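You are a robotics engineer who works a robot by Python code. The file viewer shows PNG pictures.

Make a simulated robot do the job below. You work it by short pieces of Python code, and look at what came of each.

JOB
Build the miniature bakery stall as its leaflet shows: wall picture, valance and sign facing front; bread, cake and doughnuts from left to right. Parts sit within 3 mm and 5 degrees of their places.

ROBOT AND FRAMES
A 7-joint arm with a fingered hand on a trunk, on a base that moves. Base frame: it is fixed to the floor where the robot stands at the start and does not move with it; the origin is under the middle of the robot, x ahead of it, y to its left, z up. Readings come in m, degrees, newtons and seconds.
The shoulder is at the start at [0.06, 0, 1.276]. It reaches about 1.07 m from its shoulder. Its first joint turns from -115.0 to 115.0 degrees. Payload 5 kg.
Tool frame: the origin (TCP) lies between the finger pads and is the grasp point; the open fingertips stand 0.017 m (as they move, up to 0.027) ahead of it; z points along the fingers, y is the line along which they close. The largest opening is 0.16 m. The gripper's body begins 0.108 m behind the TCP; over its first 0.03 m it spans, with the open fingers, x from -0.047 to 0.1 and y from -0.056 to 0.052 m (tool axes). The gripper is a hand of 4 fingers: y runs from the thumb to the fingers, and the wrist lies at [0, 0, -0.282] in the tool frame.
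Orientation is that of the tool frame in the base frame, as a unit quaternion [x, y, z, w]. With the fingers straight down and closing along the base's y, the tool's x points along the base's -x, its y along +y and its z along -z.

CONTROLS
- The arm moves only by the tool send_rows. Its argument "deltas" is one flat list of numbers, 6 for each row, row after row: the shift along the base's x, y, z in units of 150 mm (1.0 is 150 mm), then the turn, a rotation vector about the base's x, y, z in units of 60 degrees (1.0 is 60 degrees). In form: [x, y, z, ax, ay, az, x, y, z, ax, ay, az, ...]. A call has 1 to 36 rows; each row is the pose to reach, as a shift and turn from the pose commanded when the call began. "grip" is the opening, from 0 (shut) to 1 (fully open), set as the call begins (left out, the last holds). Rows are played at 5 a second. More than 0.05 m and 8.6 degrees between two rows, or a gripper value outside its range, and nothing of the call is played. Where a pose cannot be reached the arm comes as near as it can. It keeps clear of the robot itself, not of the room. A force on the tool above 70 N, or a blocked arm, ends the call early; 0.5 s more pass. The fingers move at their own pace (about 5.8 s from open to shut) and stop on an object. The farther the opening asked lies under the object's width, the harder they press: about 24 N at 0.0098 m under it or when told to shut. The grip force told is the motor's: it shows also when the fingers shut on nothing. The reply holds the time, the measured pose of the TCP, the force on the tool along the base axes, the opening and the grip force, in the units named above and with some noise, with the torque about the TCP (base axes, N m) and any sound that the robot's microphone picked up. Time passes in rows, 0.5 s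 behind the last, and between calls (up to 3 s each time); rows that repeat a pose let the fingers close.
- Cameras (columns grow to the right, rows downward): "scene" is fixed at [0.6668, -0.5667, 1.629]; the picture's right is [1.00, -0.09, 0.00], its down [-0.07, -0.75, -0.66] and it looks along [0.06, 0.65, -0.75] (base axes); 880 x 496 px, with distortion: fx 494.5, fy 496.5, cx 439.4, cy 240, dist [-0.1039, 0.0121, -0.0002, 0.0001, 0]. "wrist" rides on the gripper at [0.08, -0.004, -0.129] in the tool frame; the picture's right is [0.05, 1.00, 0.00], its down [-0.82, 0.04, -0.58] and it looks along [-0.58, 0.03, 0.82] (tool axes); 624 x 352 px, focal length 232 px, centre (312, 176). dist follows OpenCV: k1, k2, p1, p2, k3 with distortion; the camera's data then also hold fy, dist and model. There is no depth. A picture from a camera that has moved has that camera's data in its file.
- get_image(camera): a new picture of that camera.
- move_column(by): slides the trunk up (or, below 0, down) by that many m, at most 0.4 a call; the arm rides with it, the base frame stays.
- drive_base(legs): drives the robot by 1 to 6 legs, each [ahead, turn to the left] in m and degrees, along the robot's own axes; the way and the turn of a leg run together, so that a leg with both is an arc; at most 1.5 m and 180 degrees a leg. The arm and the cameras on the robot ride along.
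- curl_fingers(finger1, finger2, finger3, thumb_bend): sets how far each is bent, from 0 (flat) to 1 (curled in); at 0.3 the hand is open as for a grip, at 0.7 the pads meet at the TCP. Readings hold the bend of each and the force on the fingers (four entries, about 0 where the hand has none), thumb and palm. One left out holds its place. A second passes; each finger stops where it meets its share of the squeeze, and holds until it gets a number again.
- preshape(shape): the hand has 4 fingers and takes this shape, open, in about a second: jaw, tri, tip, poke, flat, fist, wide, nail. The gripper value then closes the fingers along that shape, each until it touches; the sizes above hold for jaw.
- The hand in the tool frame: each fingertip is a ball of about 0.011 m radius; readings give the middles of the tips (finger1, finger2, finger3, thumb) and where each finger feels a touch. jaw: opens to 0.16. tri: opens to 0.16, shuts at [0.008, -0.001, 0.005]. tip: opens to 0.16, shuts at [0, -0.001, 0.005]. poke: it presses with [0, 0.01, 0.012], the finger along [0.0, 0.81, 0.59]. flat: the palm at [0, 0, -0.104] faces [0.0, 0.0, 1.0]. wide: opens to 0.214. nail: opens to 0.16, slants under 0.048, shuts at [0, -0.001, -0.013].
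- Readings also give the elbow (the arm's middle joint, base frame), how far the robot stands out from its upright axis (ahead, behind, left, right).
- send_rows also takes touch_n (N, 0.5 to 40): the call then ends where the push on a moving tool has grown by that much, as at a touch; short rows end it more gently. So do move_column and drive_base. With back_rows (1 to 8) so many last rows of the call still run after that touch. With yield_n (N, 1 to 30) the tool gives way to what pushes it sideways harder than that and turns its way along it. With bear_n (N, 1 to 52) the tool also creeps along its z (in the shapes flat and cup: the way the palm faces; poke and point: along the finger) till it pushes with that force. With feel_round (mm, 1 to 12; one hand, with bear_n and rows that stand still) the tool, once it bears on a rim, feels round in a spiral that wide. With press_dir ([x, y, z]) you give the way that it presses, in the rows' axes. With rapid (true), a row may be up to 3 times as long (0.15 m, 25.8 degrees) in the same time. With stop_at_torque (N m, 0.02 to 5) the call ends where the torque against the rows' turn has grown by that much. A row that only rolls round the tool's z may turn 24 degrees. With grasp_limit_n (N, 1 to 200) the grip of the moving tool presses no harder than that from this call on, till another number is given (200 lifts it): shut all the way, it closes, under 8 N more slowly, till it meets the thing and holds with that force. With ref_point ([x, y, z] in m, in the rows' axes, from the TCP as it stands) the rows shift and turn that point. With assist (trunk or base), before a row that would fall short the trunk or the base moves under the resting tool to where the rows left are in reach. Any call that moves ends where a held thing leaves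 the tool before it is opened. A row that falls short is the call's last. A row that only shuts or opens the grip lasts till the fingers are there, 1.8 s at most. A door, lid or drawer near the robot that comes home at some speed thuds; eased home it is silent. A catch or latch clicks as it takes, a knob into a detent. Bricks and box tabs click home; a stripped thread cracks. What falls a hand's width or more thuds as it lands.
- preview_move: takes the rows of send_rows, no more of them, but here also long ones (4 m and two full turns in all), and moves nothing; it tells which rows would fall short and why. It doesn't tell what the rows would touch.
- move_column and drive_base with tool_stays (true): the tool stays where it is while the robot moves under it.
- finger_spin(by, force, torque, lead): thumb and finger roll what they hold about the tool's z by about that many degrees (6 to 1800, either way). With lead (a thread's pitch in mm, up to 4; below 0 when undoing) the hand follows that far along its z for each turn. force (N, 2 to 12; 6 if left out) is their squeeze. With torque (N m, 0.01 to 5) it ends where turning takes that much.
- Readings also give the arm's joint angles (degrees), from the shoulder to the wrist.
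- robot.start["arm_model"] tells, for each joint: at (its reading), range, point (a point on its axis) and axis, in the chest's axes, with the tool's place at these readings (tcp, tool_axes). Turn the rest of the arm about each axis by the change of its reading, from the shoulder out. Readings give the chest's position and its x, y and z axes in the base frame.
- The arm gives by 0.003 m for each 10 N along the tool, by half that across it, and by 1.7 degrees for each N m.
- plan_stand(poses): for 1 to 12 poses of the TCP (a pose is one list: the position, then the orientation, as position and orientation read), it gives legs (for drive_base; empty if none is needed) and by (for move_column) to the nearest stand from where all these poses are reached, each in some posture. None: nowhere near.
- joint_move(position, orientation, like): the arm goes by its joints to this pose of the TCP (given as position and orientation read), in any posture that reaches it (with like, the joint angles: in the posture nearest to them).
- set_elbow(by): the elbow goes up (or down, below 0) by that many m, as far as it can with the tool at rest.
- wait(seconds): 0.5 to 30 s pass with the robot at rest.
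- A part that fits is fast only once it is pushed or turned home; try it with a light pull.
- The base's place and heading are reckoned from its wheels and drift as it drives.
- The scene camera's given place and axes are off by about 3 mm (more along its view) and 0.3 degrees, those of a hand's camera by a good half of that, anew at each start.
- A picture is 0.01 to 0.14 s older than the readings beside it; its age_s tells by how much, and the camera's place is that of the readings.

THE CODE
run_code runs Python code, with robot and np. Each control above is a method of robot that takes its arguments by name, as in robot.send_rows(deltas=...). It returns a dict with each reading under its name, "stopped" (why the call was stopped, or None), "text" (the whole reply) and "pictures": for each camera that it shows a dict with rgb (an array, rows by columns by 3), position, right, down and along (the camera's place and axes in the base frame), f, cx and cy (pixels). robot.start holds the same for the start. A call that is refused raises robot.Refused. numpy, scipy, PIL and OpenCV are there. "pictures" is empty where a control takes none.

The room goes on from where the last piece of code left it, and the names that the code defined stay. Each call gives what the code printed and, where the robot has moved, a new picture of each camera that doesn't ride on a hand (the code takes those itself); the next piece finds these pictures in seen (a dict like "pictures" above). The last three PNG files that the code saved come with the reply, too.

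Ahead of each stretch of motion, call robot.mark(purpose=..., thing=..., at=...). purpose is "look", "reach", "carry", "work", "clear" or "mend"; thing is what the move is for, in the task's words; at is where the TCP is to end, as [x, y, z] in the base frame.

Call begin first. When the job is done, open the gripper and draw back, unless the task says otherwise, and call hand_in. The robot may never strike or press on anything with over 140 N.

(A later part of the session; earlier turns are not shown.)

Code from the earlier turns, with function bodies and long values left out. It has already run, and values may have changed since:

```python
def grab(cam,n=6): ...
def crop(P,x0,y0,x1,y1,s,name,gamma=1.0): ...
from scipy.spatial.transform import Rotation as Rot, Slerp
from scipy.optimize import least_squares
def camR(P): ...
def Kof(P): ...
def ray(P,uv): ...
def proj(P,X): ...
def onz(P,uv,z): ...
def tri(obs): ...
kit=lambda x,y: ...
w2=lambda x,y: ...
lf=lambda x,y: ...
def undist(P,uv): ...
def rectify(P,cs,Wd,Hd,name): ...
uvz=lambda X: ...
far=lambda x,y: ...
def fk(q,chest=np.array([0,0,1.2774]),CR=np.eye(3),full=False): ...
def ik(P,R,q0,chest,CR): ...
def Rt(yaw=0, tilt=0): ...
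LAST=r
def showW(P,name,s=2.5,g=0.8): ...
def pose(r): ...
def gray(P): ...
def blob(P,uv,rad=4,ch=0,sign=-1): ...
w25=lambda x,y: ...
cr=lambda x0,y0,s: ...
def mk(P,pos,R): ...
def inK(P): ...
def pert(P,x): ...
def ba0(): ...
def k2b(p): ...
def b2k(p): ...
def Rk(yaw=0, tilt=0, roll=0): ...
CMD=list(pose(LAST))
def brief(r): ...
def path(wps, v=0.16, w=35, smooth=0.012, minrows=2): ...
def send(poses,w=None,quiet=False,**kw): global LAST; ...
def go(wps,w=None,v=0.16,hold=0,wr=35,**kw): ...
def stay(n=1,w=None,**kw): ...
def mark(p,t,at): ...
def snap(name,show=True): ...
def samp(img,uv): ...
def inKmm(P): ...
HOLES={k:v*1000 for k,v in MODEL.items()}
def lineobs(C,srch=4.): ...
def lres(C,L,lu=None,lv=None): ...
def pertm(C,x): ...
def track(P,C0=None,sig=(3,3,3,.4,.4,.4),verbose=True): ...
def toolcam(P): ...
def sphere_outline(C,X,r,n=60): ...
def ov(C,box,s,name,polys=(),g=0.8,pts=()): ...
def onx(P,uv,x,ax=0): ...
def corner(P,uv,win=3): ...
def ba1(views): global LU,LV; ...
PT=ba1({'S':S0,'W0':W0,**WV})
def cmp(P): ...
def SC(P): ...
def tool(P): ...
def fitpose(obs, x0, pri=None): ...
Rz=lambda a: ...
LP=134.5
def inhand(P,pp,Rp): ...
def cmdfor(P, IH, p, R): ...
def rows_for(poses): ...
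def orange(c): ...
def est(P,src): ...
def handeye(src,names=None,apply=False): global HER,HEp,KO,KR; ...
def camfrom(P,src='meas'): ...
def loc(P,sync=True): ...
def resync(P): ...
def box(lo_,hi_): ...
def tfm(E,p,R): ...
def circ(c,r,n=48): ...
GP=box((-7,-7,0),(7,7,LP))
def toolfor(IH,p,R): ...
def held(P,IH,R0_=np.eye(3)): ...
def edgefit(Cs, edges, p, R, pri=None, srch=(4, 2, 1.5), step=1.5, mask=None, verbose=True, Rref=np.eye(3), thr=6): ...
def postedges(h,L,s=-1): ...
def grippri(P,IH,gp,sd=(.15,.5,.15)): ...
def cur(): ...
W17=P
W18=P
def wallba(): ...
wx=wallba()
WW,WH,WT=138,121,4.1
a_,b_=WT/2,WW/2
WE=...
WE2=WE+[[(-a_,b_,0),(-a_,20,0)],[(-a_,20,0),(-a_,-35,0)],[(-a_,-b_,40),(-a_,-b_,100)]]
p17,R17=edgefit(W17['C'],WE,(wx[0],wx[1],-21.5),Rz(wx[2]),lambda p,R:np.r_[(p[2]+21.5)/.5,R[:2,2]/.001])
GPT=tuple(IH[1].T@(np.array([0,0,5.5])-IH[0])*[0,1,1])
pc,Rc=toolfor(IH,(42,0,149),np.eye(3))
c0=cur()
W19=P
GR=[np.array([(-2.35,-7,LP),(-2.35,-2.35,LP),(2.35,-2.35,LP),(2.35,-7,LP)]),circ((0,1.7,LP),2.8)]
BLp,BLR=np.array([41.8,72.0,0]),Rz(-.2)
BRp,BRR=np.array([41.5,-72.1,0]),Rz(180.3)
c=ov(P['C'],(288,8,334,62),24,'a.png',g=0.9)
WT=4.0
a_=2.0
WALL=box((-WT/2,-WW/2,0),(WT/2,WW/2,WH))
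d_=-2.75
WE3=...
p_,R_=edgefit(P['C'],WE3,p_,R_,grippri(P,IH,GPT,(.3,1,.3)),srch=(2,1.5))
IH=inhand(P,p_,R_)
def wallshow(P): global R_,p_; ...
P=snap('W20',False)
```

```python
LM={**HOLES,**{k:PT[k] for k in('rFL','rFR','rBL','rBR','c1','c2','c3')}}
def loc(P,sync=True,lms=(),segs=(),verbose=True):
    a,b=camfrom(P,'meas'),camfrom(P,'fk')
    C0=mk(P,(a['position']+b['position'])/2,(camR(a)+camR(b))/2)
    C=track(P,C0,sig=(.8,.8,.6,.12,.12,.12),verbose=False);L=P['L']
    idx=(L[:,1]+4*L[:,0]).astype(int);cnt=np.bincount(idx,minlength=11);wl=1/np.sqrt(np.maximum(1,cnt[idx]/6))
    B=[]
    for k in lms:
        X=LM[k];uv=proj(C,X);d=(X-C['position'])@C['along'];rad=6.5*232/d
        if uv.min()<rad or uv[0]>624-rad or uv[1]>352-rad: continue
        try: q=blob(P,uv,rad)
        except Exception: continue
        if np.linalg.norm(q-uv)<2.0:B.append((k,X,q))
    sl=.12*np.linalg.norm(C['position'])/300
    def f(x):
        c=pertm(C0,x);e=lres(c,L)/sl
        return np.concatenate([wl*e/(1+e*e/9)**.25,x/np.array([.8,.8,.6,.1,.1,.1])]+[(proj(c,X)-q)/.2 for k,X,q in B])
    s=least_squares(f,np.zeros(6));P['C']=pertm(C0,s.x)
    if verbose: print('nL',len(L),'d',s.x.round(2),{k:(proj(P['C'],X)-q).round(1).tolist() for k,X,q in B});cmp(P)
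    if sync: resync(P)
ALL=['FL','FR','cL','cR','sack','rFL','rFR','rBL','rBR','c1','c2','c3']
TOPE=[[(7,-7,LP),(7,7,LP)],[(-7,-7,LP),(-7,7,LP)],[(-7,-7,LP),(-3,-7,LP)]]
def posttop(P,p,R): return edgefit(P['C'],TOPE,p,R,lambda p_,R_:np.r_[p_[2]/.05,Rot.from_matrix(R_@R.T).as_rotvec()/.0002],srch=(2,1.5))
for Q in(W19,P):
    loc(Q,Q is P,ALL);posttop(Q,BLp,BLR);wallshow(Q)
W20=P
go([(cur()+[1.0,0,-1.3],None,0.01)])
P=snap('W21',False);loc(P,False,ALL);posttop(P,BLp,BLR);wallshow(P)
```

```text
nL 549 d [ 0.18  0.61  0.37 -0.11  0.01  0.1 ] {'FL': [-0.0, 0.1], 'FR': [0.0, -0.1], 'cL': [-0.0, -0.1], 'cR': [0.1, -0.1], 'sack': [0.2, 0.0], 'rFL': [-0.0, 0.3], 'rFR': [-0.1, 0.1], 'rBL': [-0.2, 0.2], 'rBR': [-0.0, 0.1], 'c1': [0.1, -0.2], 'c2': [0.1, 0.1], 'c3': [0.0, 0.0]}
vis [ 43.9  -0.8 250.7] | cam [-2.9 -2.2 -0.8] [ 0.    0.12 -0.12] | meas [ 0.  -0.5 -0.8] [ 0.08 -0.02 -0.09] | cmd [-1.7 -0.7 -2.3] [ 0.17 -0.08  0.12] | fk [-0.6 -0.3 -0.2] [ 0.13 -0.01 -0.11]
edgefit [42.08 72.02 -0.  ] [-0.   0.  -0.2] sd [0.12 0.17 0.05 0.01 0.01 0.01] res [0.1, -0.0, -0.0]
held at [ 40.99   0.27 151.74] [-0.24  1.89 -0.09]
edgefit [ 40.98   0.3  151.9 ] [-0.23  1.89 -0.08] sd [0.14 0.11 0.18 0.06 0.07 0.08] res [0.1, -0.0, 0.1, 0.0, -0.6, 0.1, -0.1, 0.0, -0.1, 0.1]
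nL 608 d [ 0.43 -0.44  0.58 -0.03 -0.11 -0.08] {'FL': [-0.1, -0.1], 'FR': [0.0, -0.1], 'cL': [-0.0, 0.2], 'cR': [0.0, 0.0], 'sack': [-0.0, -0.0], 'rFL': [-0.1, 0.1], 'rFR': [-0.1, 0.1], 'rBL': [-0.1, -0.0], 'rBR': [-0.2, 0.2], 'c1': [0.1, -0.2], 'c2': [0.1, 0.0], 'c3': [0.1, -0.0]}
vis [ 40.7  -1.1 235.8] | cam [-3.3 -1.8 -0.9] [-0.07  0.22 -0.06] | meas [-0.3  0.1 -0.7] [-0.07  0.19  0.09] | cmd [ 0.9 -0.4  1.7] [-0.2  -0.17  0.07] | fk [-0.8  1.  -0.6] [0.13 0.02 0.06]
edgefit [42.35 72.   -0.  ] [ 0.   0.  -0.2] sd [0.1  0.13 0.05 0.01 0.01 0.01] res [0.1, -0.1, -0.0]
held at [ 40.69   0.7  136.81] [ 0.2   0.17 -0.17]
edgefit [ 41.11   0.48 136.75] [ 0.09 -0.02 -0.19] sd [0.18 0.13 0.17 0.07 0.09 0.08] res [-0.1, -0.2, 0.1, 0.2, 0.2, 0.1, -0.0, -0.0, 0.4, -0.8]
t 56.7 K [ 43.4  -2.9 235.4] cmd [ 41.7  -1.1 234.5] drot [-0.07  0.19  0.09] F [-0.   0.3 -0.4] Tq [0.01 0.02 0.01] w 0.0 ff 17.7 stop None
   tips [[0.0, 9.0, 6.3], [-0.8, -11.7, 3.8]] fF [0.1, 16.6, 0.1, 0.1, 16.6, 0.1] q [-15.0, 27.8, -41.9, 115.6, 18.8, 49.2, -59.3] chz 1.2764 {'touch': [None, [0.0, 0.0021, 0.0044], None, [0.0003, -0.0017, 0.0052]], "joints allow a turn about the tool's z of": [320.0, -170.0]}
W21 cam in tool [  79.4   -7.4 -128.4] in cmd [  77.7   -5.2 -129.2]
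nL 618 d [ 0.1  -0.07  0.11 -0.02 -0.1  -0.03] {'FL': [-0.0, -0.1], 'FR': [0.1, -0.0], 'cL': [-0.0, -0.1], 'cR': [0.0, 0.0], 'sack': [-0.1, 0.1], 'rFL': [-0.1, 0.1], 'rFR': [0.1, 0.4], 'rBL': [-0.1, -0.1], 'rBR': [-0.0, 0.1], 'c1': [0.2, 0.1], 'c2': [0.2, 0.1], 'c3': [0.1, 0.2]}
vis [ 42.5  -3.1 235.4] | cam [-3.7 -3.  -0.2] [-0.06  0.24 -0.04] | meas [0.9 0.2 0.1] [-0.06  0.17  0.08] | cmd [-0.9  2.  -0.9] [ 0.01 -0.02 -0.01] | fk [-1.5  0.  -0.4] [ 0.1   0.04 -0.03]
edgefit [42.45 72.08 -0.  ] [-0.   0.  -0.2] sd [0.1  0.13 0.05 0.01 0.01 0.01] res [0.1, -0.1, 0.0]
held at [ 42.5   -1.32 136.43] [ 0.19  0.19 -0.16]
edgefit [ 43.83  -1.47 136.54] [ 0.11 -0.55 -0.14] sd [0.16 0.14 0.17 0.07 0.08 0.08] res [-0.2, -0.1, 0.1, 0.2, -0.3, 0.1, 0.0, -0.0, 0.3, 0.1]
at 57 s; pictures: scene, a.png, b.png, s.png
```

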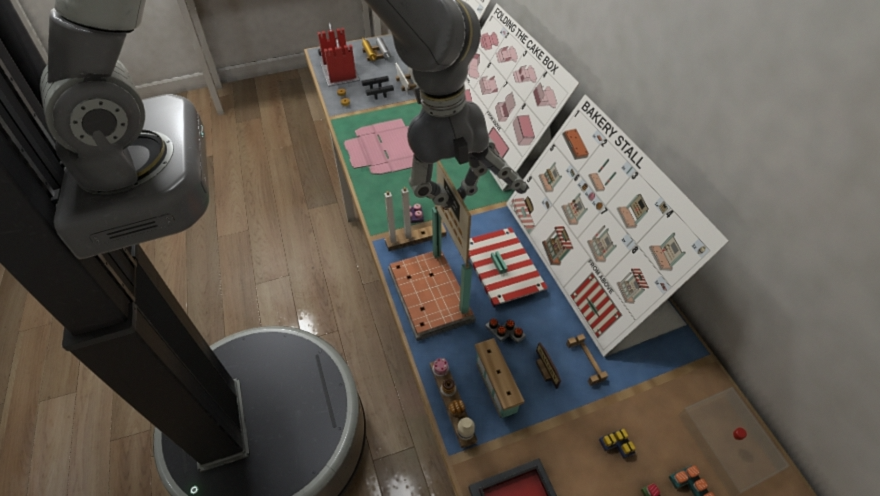

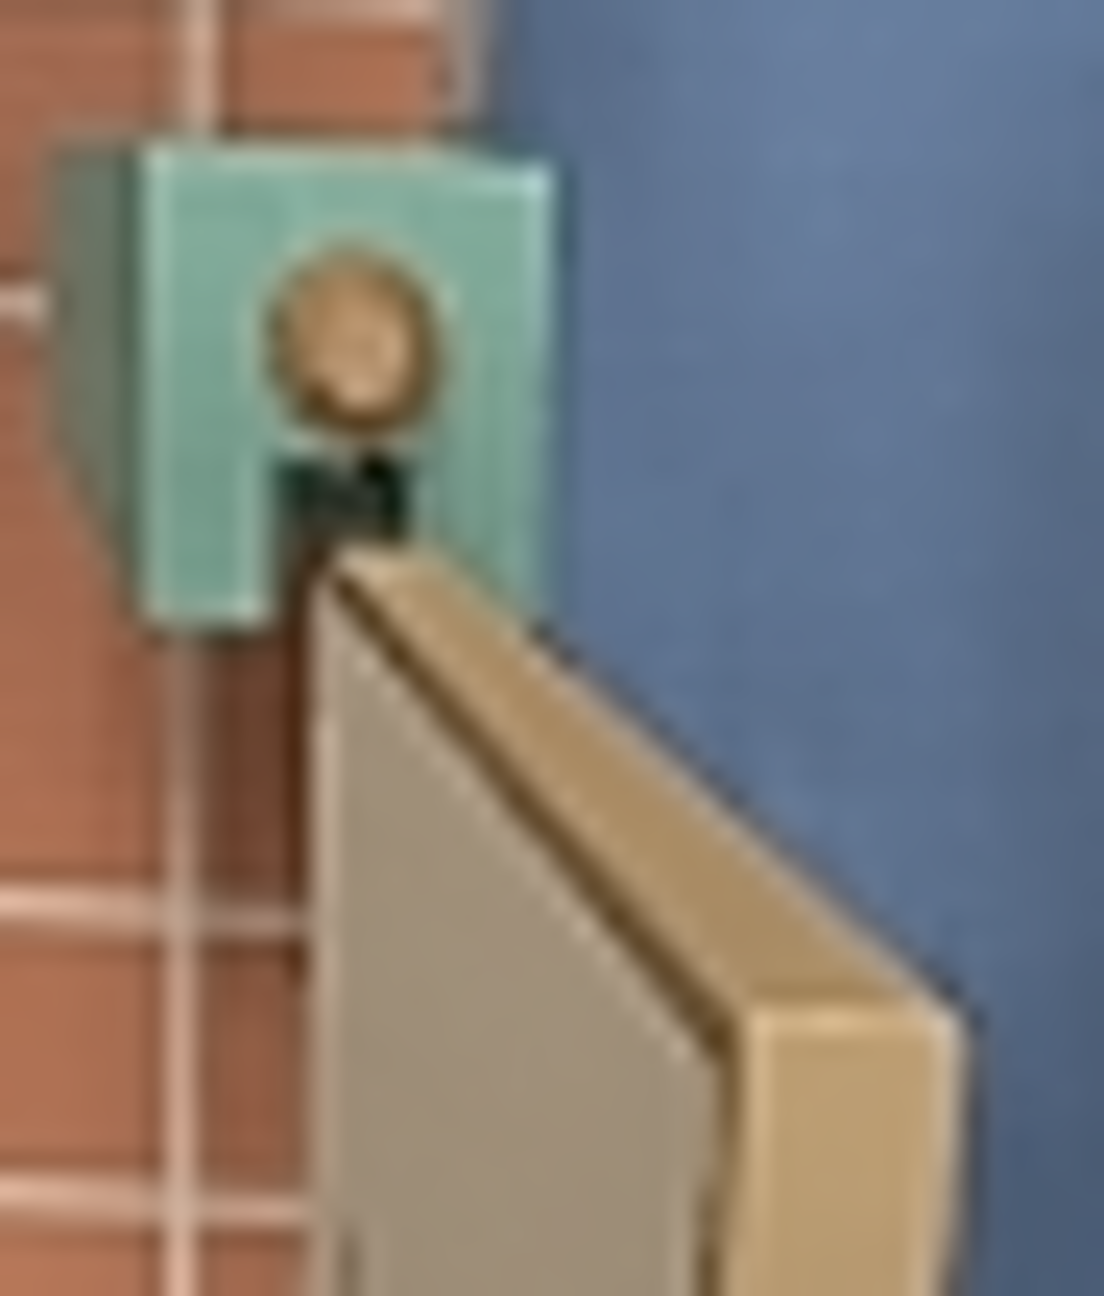

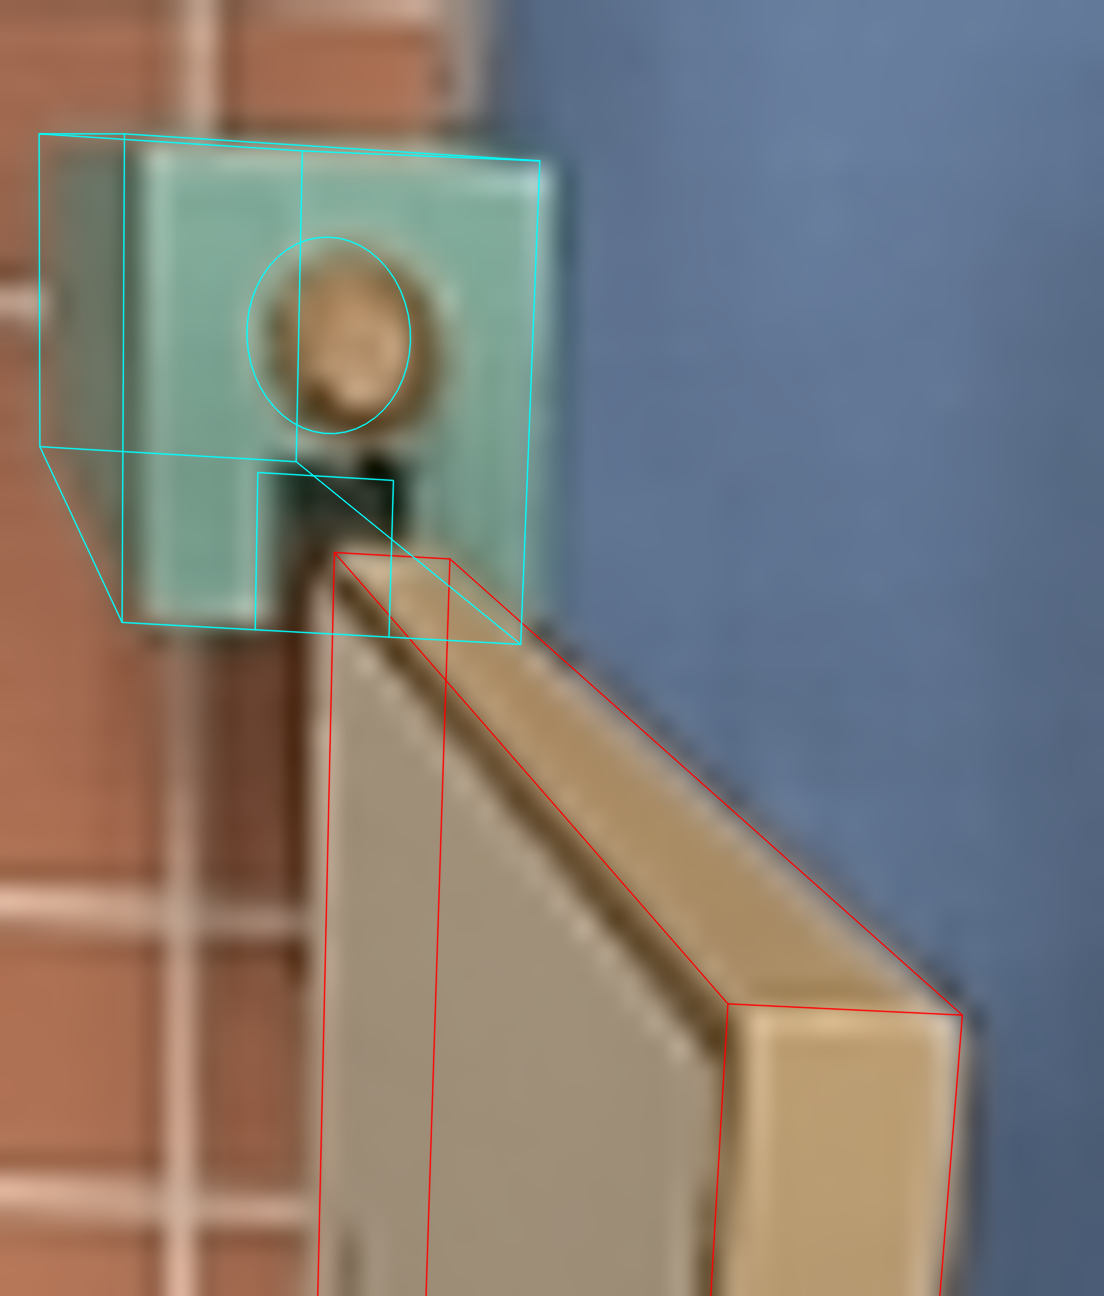

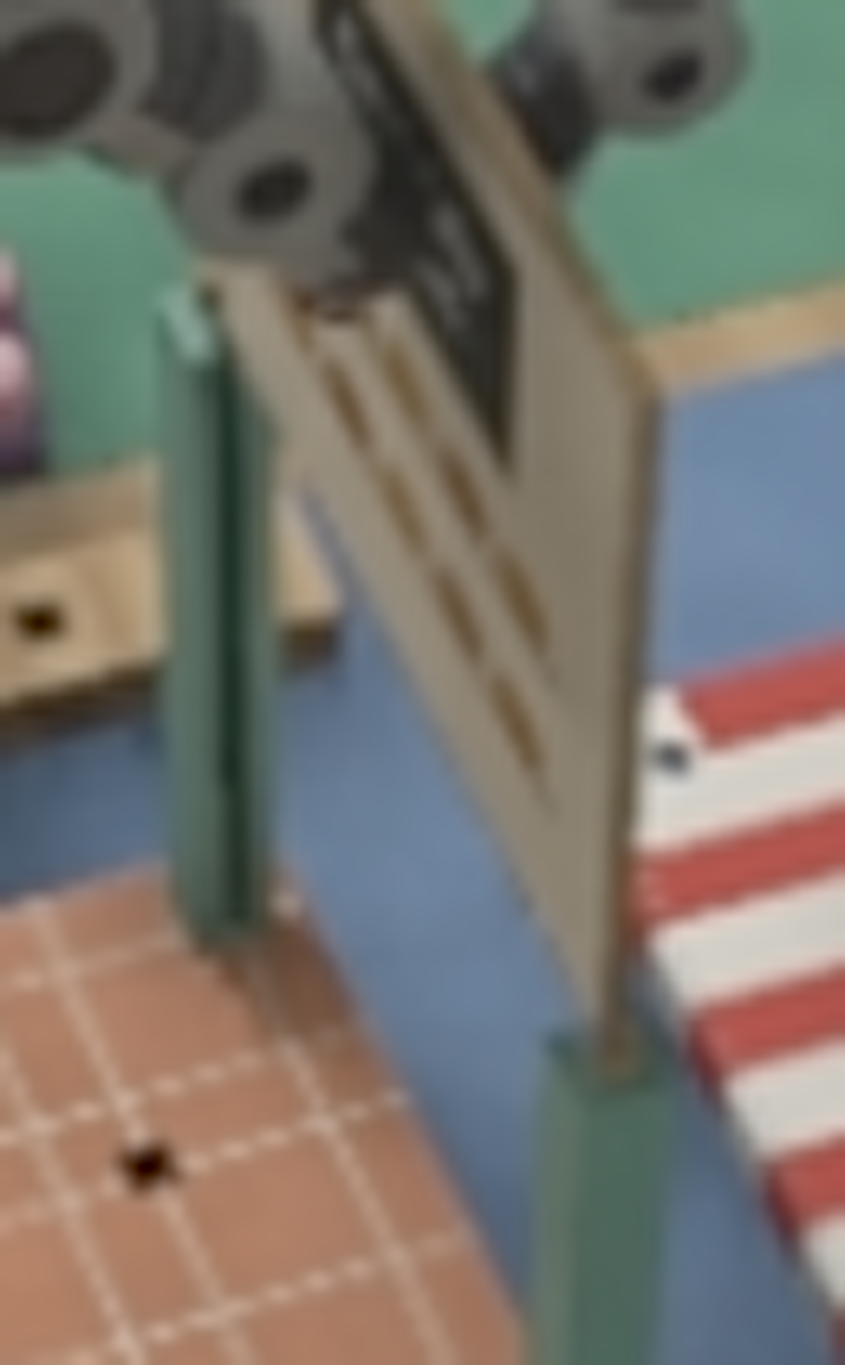

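```python
BLp=np.array([42.3,72.05,0])
IH=inhand(P,p_,R_);resync(P)
go([(cur()+[-1.4,1.1,0],None,0.01)])
P=snap('W22',False);loc(P,False,ALL);posttop(P,BLp,BLR);wallshow(P)
```

```text
t 57.4 K [ 42.2  -2.5 235.6] cmd [ 41.1  -2.  235.4] drot [-0.06  0.17  0.08] F [-1.  -0.1 -0.2] Tq [-0.05  0.02 -0.02] w 0.0 ff 17.8 stop None
   tips [[0.0, 9.0, 6.3], [-0.8, -11.7, 3.8]] fF [0.0, 16.6, 0.0, 0.1, 16.6, 0.1] q [-15.2, 27.6, -42.0, 115.9, 18.7, 49.0, -59.1] chz 1.2764 {'touch': [None, [0.0003, 0.0017, 0.0047], None, [0.0009, -0.0016, 0.0048]], "joints allow a turn about the tool's z of": [320.0, -170.0]}
W22 cam in tool [  81.1   -7.8 -128.3] in cmd [  80.7   -6.5 -128.4]
nL 609 d [ 0.27  0.31  0.59 -0.05 -0.07 -0.03] {'FL': [-0.1, 0.1], 'FR': [0.2, -0.1], 'cL': [0.0, 0.1], 'cR': [0.0, -0.0], 'sack': [-0.1, 0.0], 'rFL': [-0.1, 0.1], 'rFR': [0.0, 0.0], 'rBL': [-0.1, -0.0], 'rBR': [-0.1, 0.1], 'c1': [0.2, -0.1], 'c2': [0.0, -0.0], 'c3': [0.2, -0.0]}
vis [ 41.2  -2.2 236.1] | cam [-3.8 -1.5 -0.9] [0.06 0.1  0.03] | meas [ 1.  -0.2 -0.4] [0.01 0.13 0.1 ] | cmd [-0.1  0.3 -0.7] [ 0.06 -0.03  0.02] | fk [-1.7 -0.2 -0.9] [ 0.1   0.01 -0.04]
edgefit [42.67 72.13 -0.  ] [ 0.   0.  -0.2] sd [0.12 0.13 0.05 0.01 0.01 0.01] res [0.4, -0.2, -0.0]
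held at [ 42.48  -0.73 137.22] [ 0.05 -0.51 -0.16]
edgefit [ 42.46  -0.6  137.07] [ 0.11 -0.49 -0.14] sd [0.17 0.12 0.18 0.06 0.08 0.08] res [-0.1, -0.2, 0.1, 0.1, 0.4, 0.1, 0.0, -0.0, 0.5, 0.3]
at 57 s; pictures: scene, a.png, b.png, s.png
```

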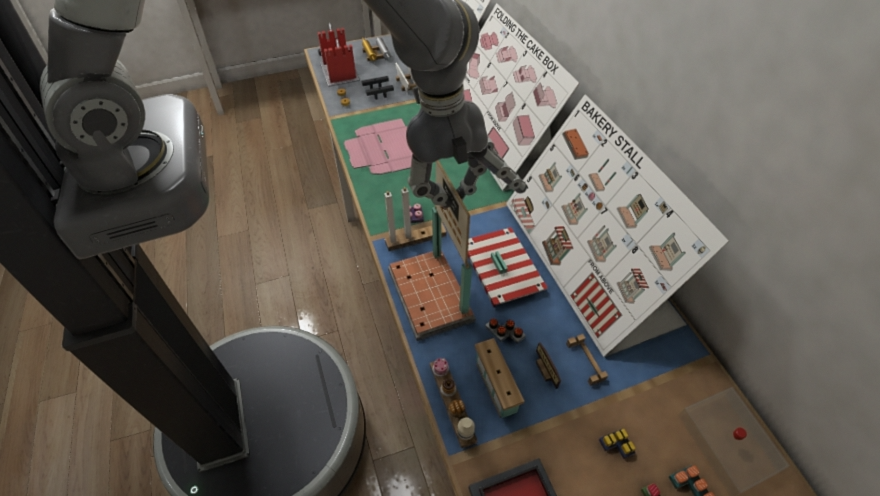

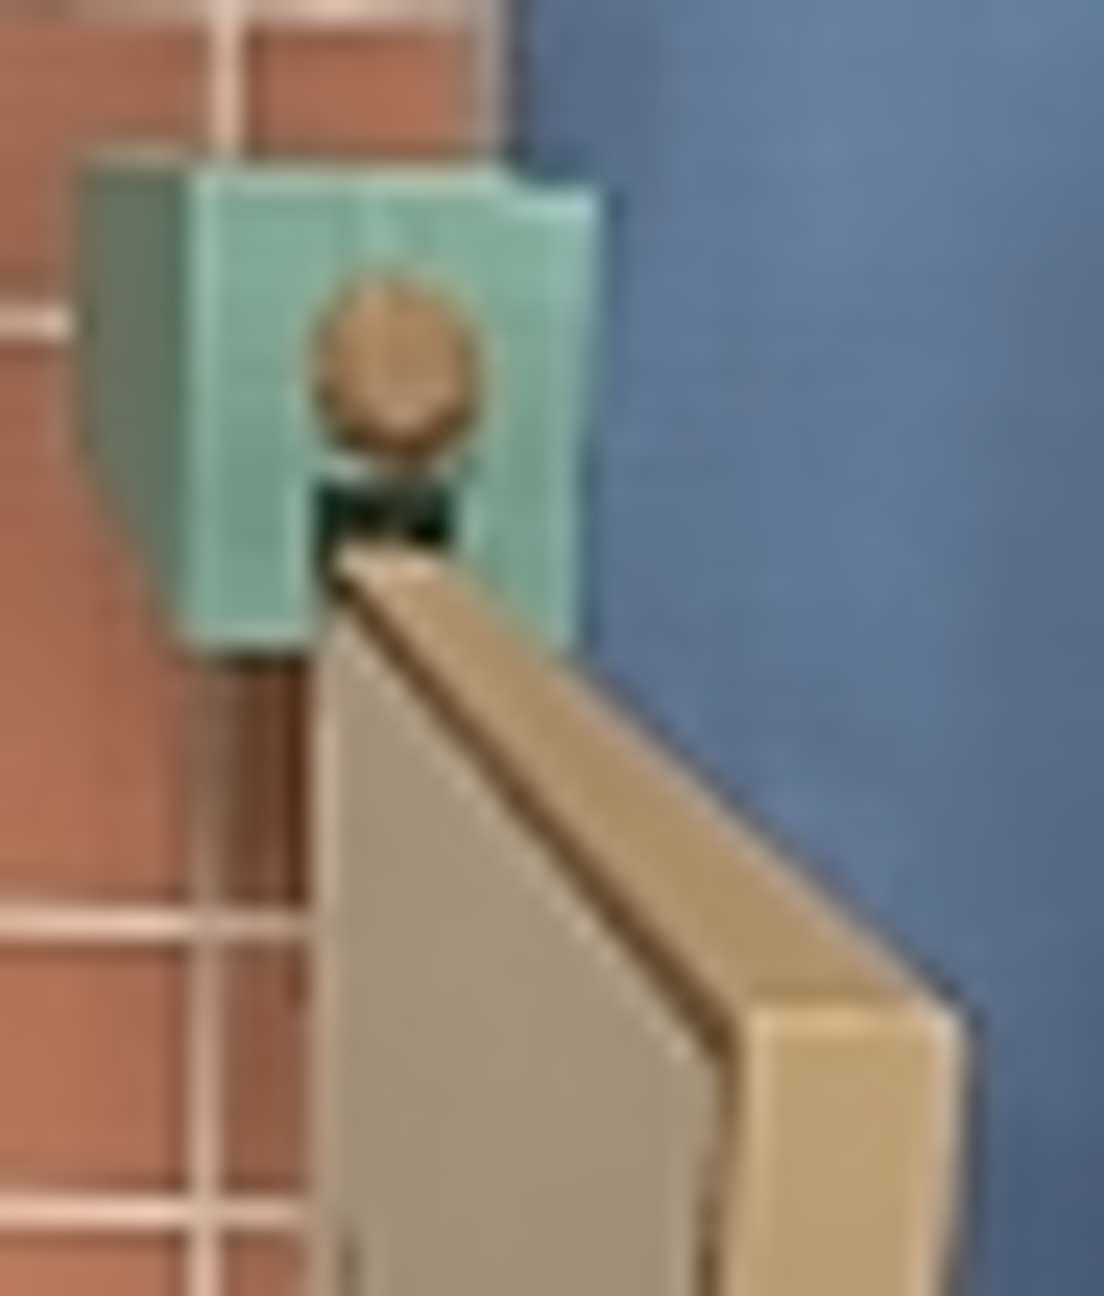

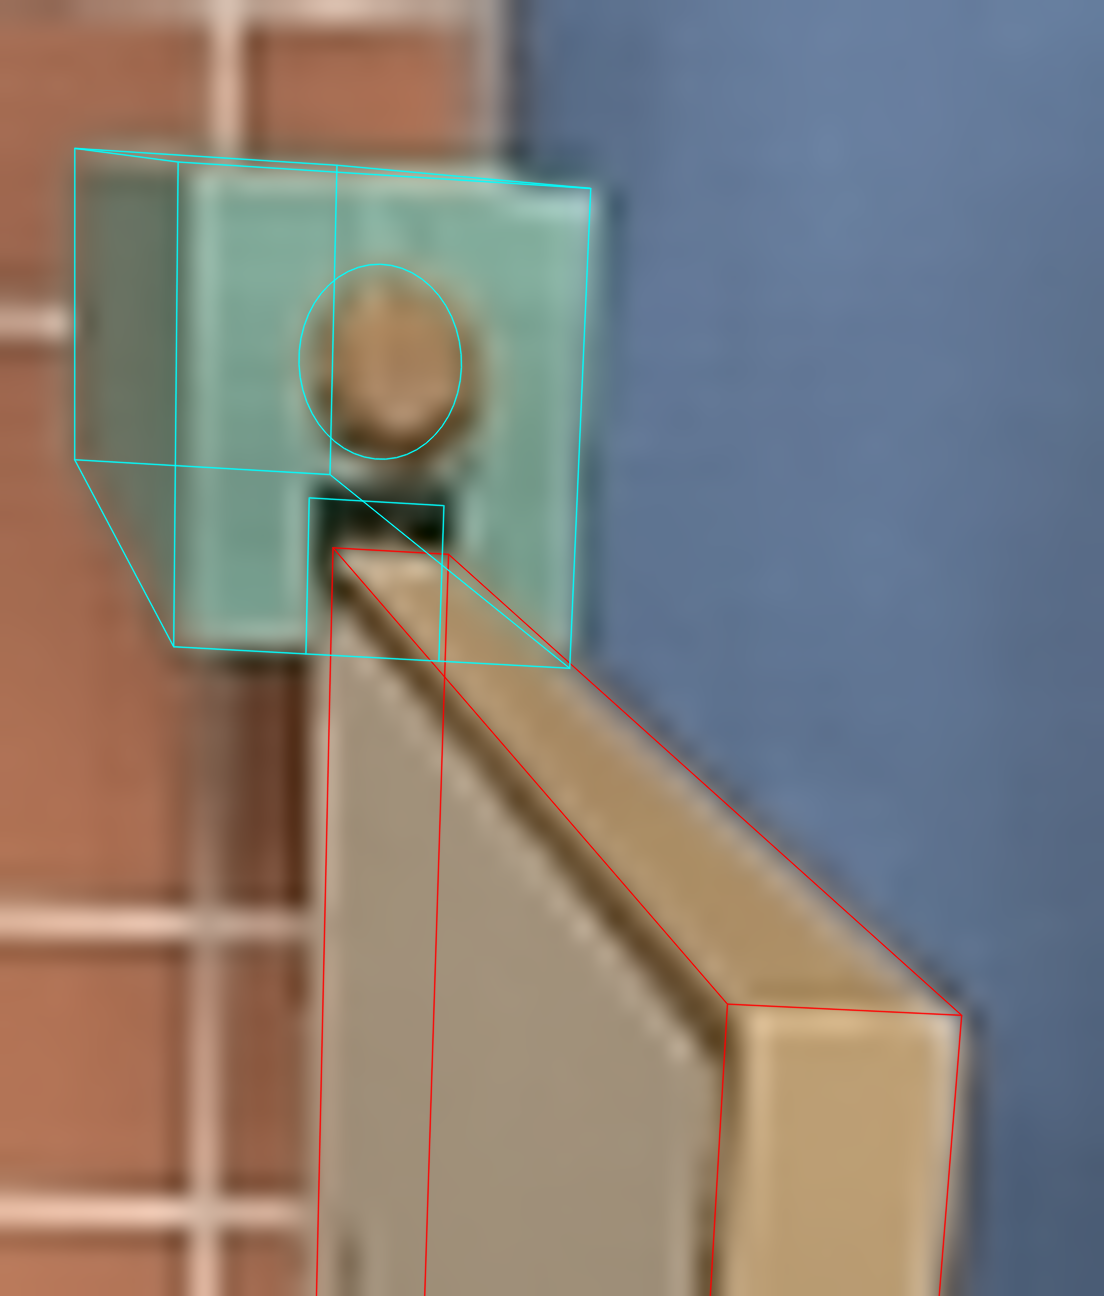

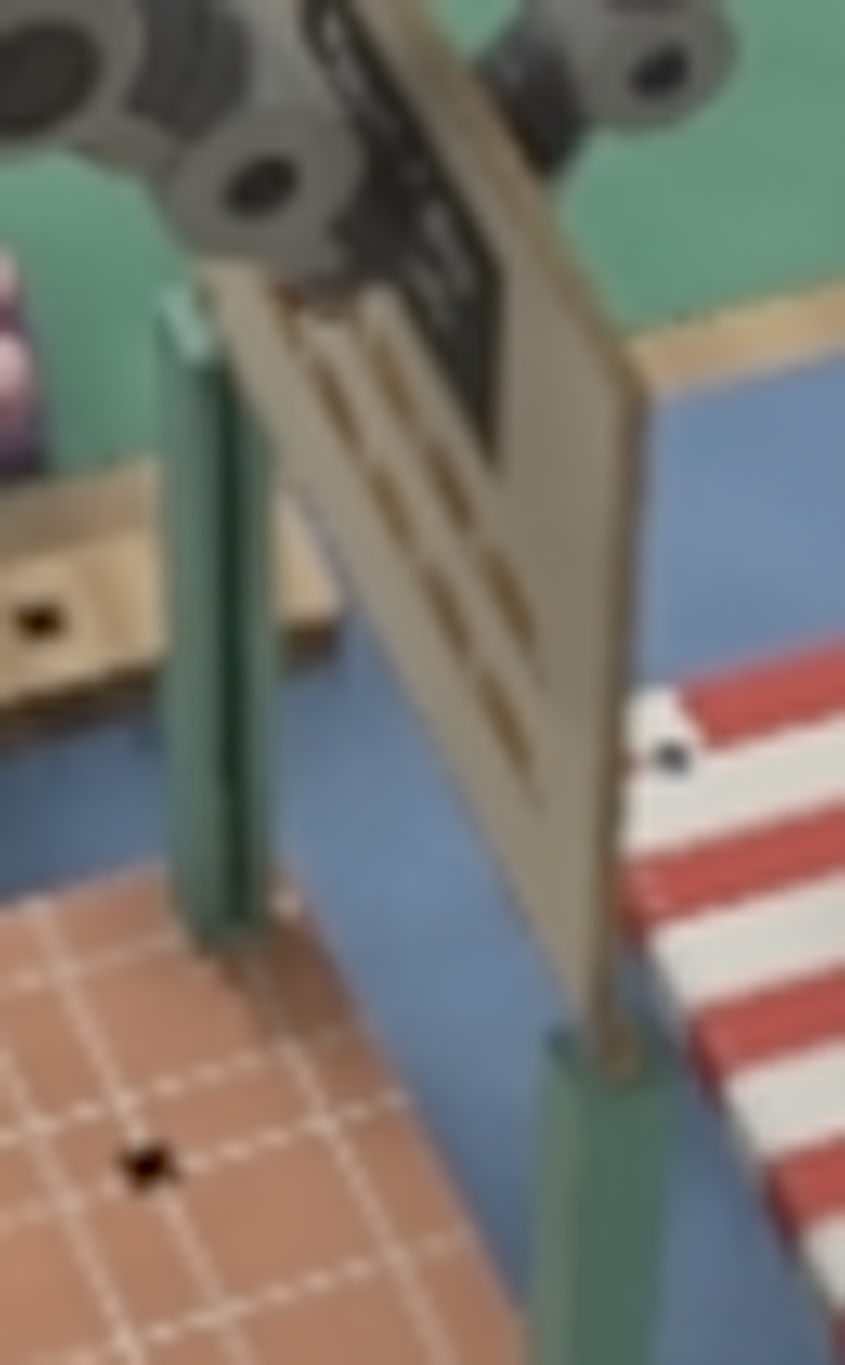

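```python
IH=inhand(P,p_,R_);resync(P)
def col(mm,**kw):
    global LAST
    z0=LAST['chest position'][2];r=robot.move_column(by=mm/1000,**kw);LAST=r
    CMD[0]=CMD[0]+[0,0,r['chest position'][2]-z0 if r['stopped'] else mm/1000];brief(r);return r
mark('work','wall',cur()-[0,0,137])
col(-4.5,touch_n=2.5)
P=snap('W23',False);loc(P,False,ALL);posttop(P,BLp,BLR);wallshow(P)
```

```text
t 58.4 K [ 40.2  -2.8 229.5] cmd [ 41.2  -2.2 231.6] drot [0.01 0.13 0.1 ] F [ 0.5 -0.5  0.6] Tq [ 0.01 -0.   -0.  ] w 0.0 ff 18.5 stop None
   tips [[0.0, 9.0, 6.3], [-0.8, -11.7, 3.8]] fF [0.0, 16.8, 0.1, 0.0, 16.8, 0.0] q [-15.1, 27.7, -41.8, 115.9, 18.9, 48.8, -59.2] chz 1.2734 {'touch': [None, [0.0, 0.0014, 0.0052], None, [-0.0002, -0.0025, 0.0054]]}
W23 cam in tool [  80.4   -4.1 -129. ] in cmd [  79.8   -5.1 -127.1]
nL 598 d [ 1.14  1.26  0.72 -0.08  0.03 -0.04] {'FL': [0.1, 0.0], 'FR': [0.1, -0.1], 'cL': [0.0, -0.1], 'cR': [0.1, -0.0], 'sack': [0.0, -0.1], 'rFL': [-0.2, 0.3], 'rFR': [0.0, 0.2], 'rBL': [-0.0, 0.1], 'rBR': [-0.3, 0.3], 'c1': [0.0, -0.2], 'c2': [-0.1, -0.1], 'c3': [0.1, -0.0]}
vis [ 41.8  -1.8 231.1] | cam [-2.7 -3.2 -0.8] [ 0.01  0.01 -0.06] | meas [-1.6 -1.  -1.5] [0.03 0.05 0.04] | cmd [-0.5 -0.4  0.5] [ 0.03 -0.08 -0.05] | fk [-0.5 -1.1 -0.1] [ 0.12 -0.12  0.03]
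edgefit [42.79 72.15 -0.  ] [-0.   0.  -0.2] sd [0.12 0.13 0.05 0.01 0.01 0.01] res [0.2, -0.2, 0.0]
held at [ 42.86  -0.22 132.06] [ 0.09 -0.41 -0.09]
edgefit [ 42.86  -0.32 132.02] [ 0.05 -0.42 -0.08] sd [0.16 0.12 0.19 0.06 0.08 0.08] res [-0.1, -0.1, 0.1, 0.2, -0.4, 0.1, -0.0, -0.0, 0.4, 0.3]
at 58 s; pictures: scene, a.png, b.png, s.png
```

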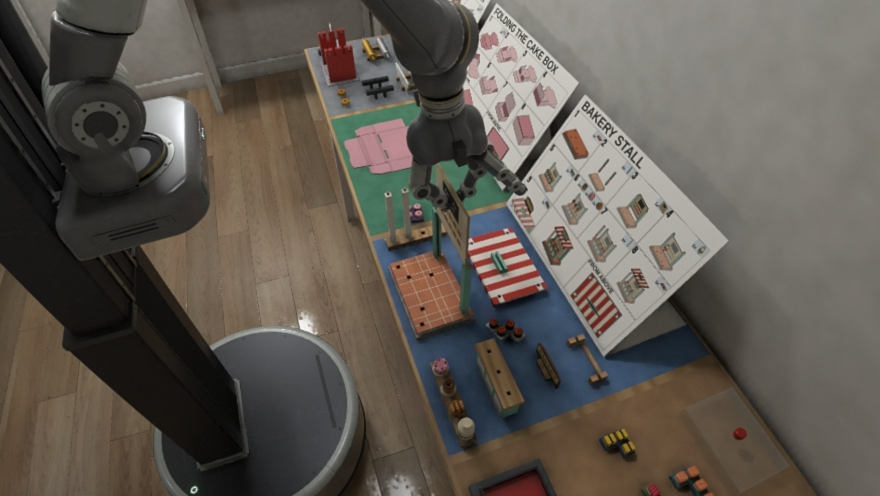

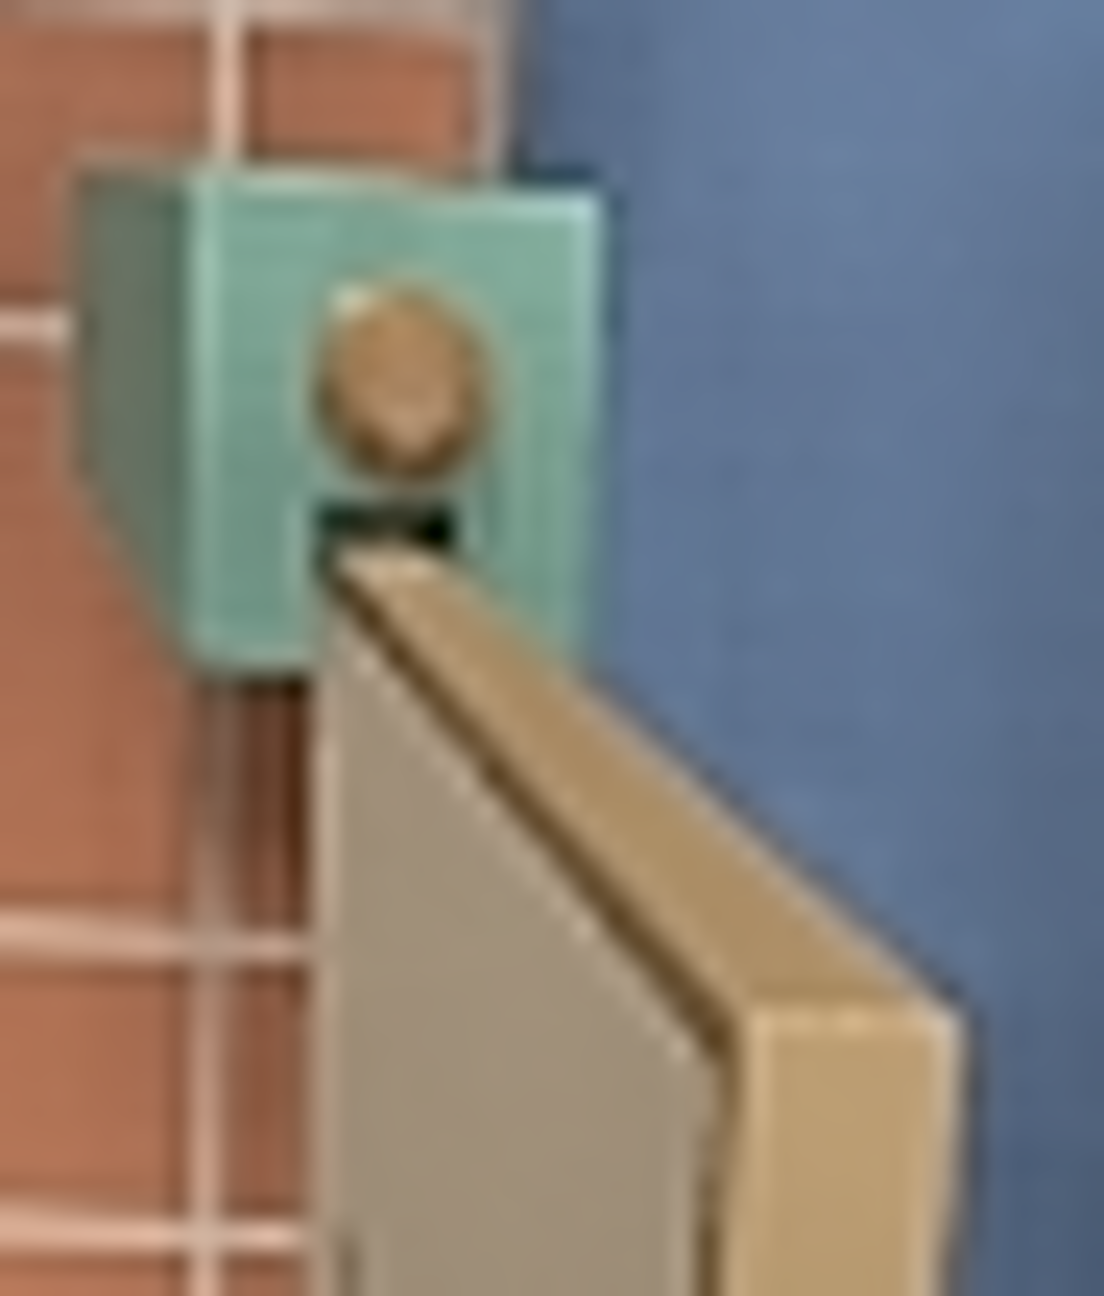

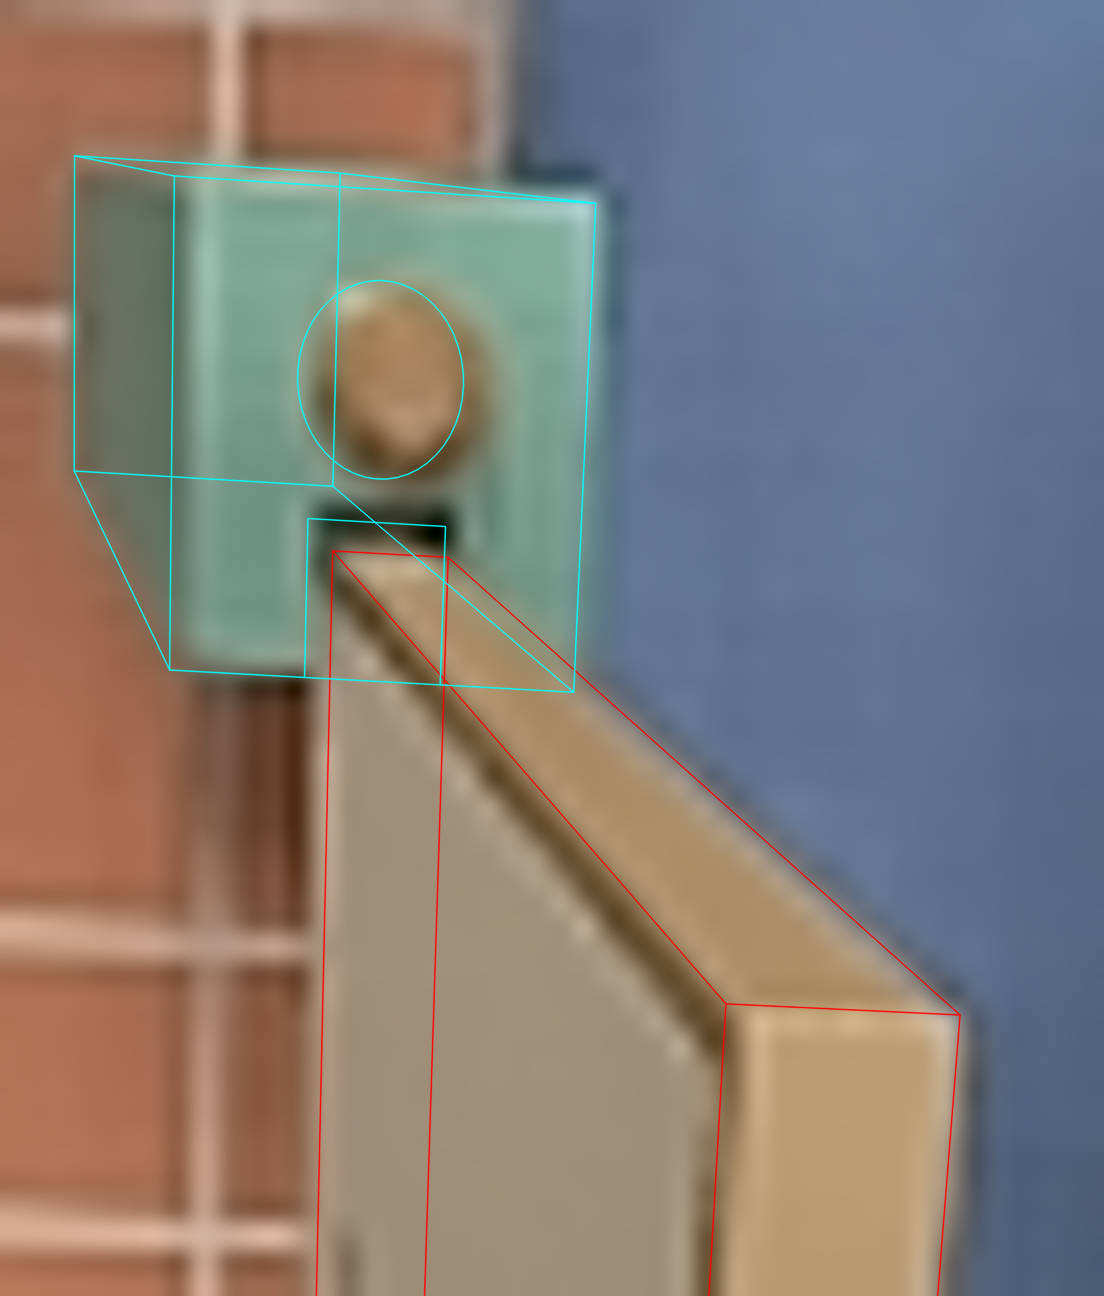

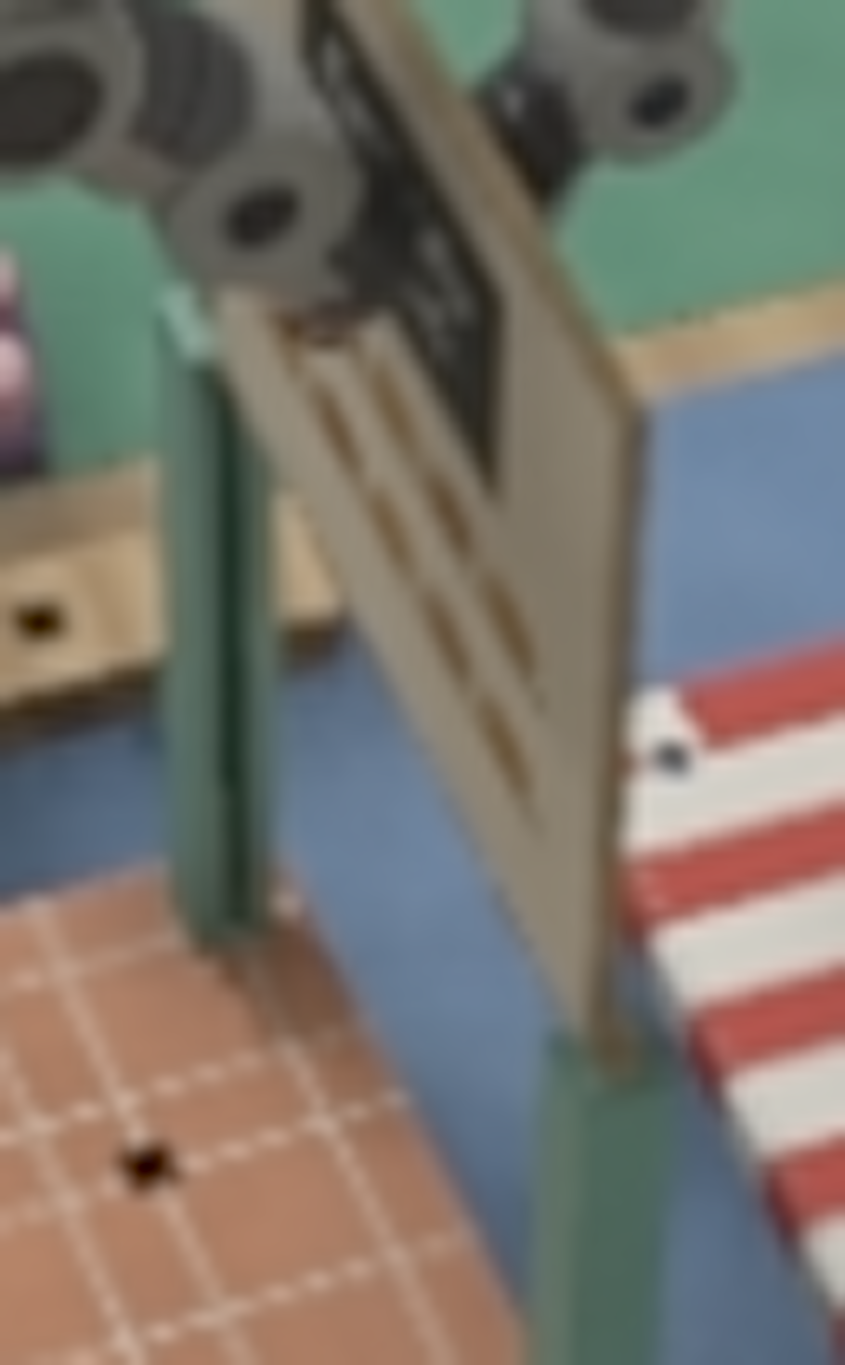

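```python
col(-35,touch_n=3)
P=snap('W24',False);loc(P,False,ALL);posttop(P,BLp,BLR);p_,R_=held(P,IH)
p_,R_=edgefit(P['C'],WE3[1:3]+WE3[4:],p_,R_,grippri(P,IH,GPT,(.2,1,.2)),srch=(3,1.5))
ov(P['C'],(275,5,355,290),5.5,'c.png',tfm(WALL,p_,R_),g=0.8)
ov(SC(P),(420,185,485,325),11,'s.png',g=0.7);
```

```text
t 61.1 K [ 40.2  -2.6 195.5] cmd [ 41.2  -2.2 196.6] drot [0.01 0.13 0.1 ] F [ 0.7 -0.1 -0.4] Tq [-0.04  0.02  0.02] w 0.0 ff 18.2 stop None
   tips [[0.0, 9.0, 6.3], [-0.8, -11.7, 3.8]] fF [0.1, 16.6, 0.0, 0.1, 16.7, 0.0] q [-14.9, 27.5, -41.6, 115.9, 18.6, 48.8, -58.9] chz 1.2379 {'touch': [None, [-0.0002, 0.0024, 0.0048], None, [0.0003, -0.0014, 0.0052]]}
W24 cam in tool [  80.5   -4.5 -129.2] in cmd [  80.1   -5.5 -128.4]
nL 607 d [ 0.36  0.51  0.16 -0.01 -0.04 -0.01] {'FL': [-0.1, 0.0], 'FR': [0.1, 0.0], 'cL': [0.0, -0.1], 'cR': [0.0, 0.0], 'sack': [-0.1, 0.0], 'rFL': [-0.1, 0.2], 'rFR': [-0.1, 0.0], 'rBL': [-0.2, 0.0], 'rBR': [-0.0, 0.3], 'c1': [0.0, -0.1], 'c2': [0.0, -0.0], 'c3': [0.0, 0.1]}
vis [ 41.1  -2.3 196.2] | cam [-2.5 -2.4  0.3] [-0.07  0.18  0.05] | meas [-1.  -0.3 -0.6] [-0.04  0.14  0.07] | cmd [0.1 0.1 0.4] [-0.05  0.01 -0.03] | fk [ 0.1 -0.7  0.3] [ 0.06 -0.06 -0.05]
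edgefit [42.3  72.26 -0.  ] [-0.   0.  -0.2] sd [0.09 0.11 0.05 0.01 0.01 0.01] res [0.1, -0.1, -0.0]
held at [42.37 -0.59 97.17] [ 0.16 -0.5  -0.12]
edgefit [40.85 -0.11 97.14] [ 0.37  0.21 -0.14] sd [0.16 0.29 0.16 0.13 0.08 0.09] res [0.0, 0.1, -0.0, 0.0, 0.0, -0.0, 0.2, -0.1]
at 61 s; pictures: scene, c.png, s.png
```

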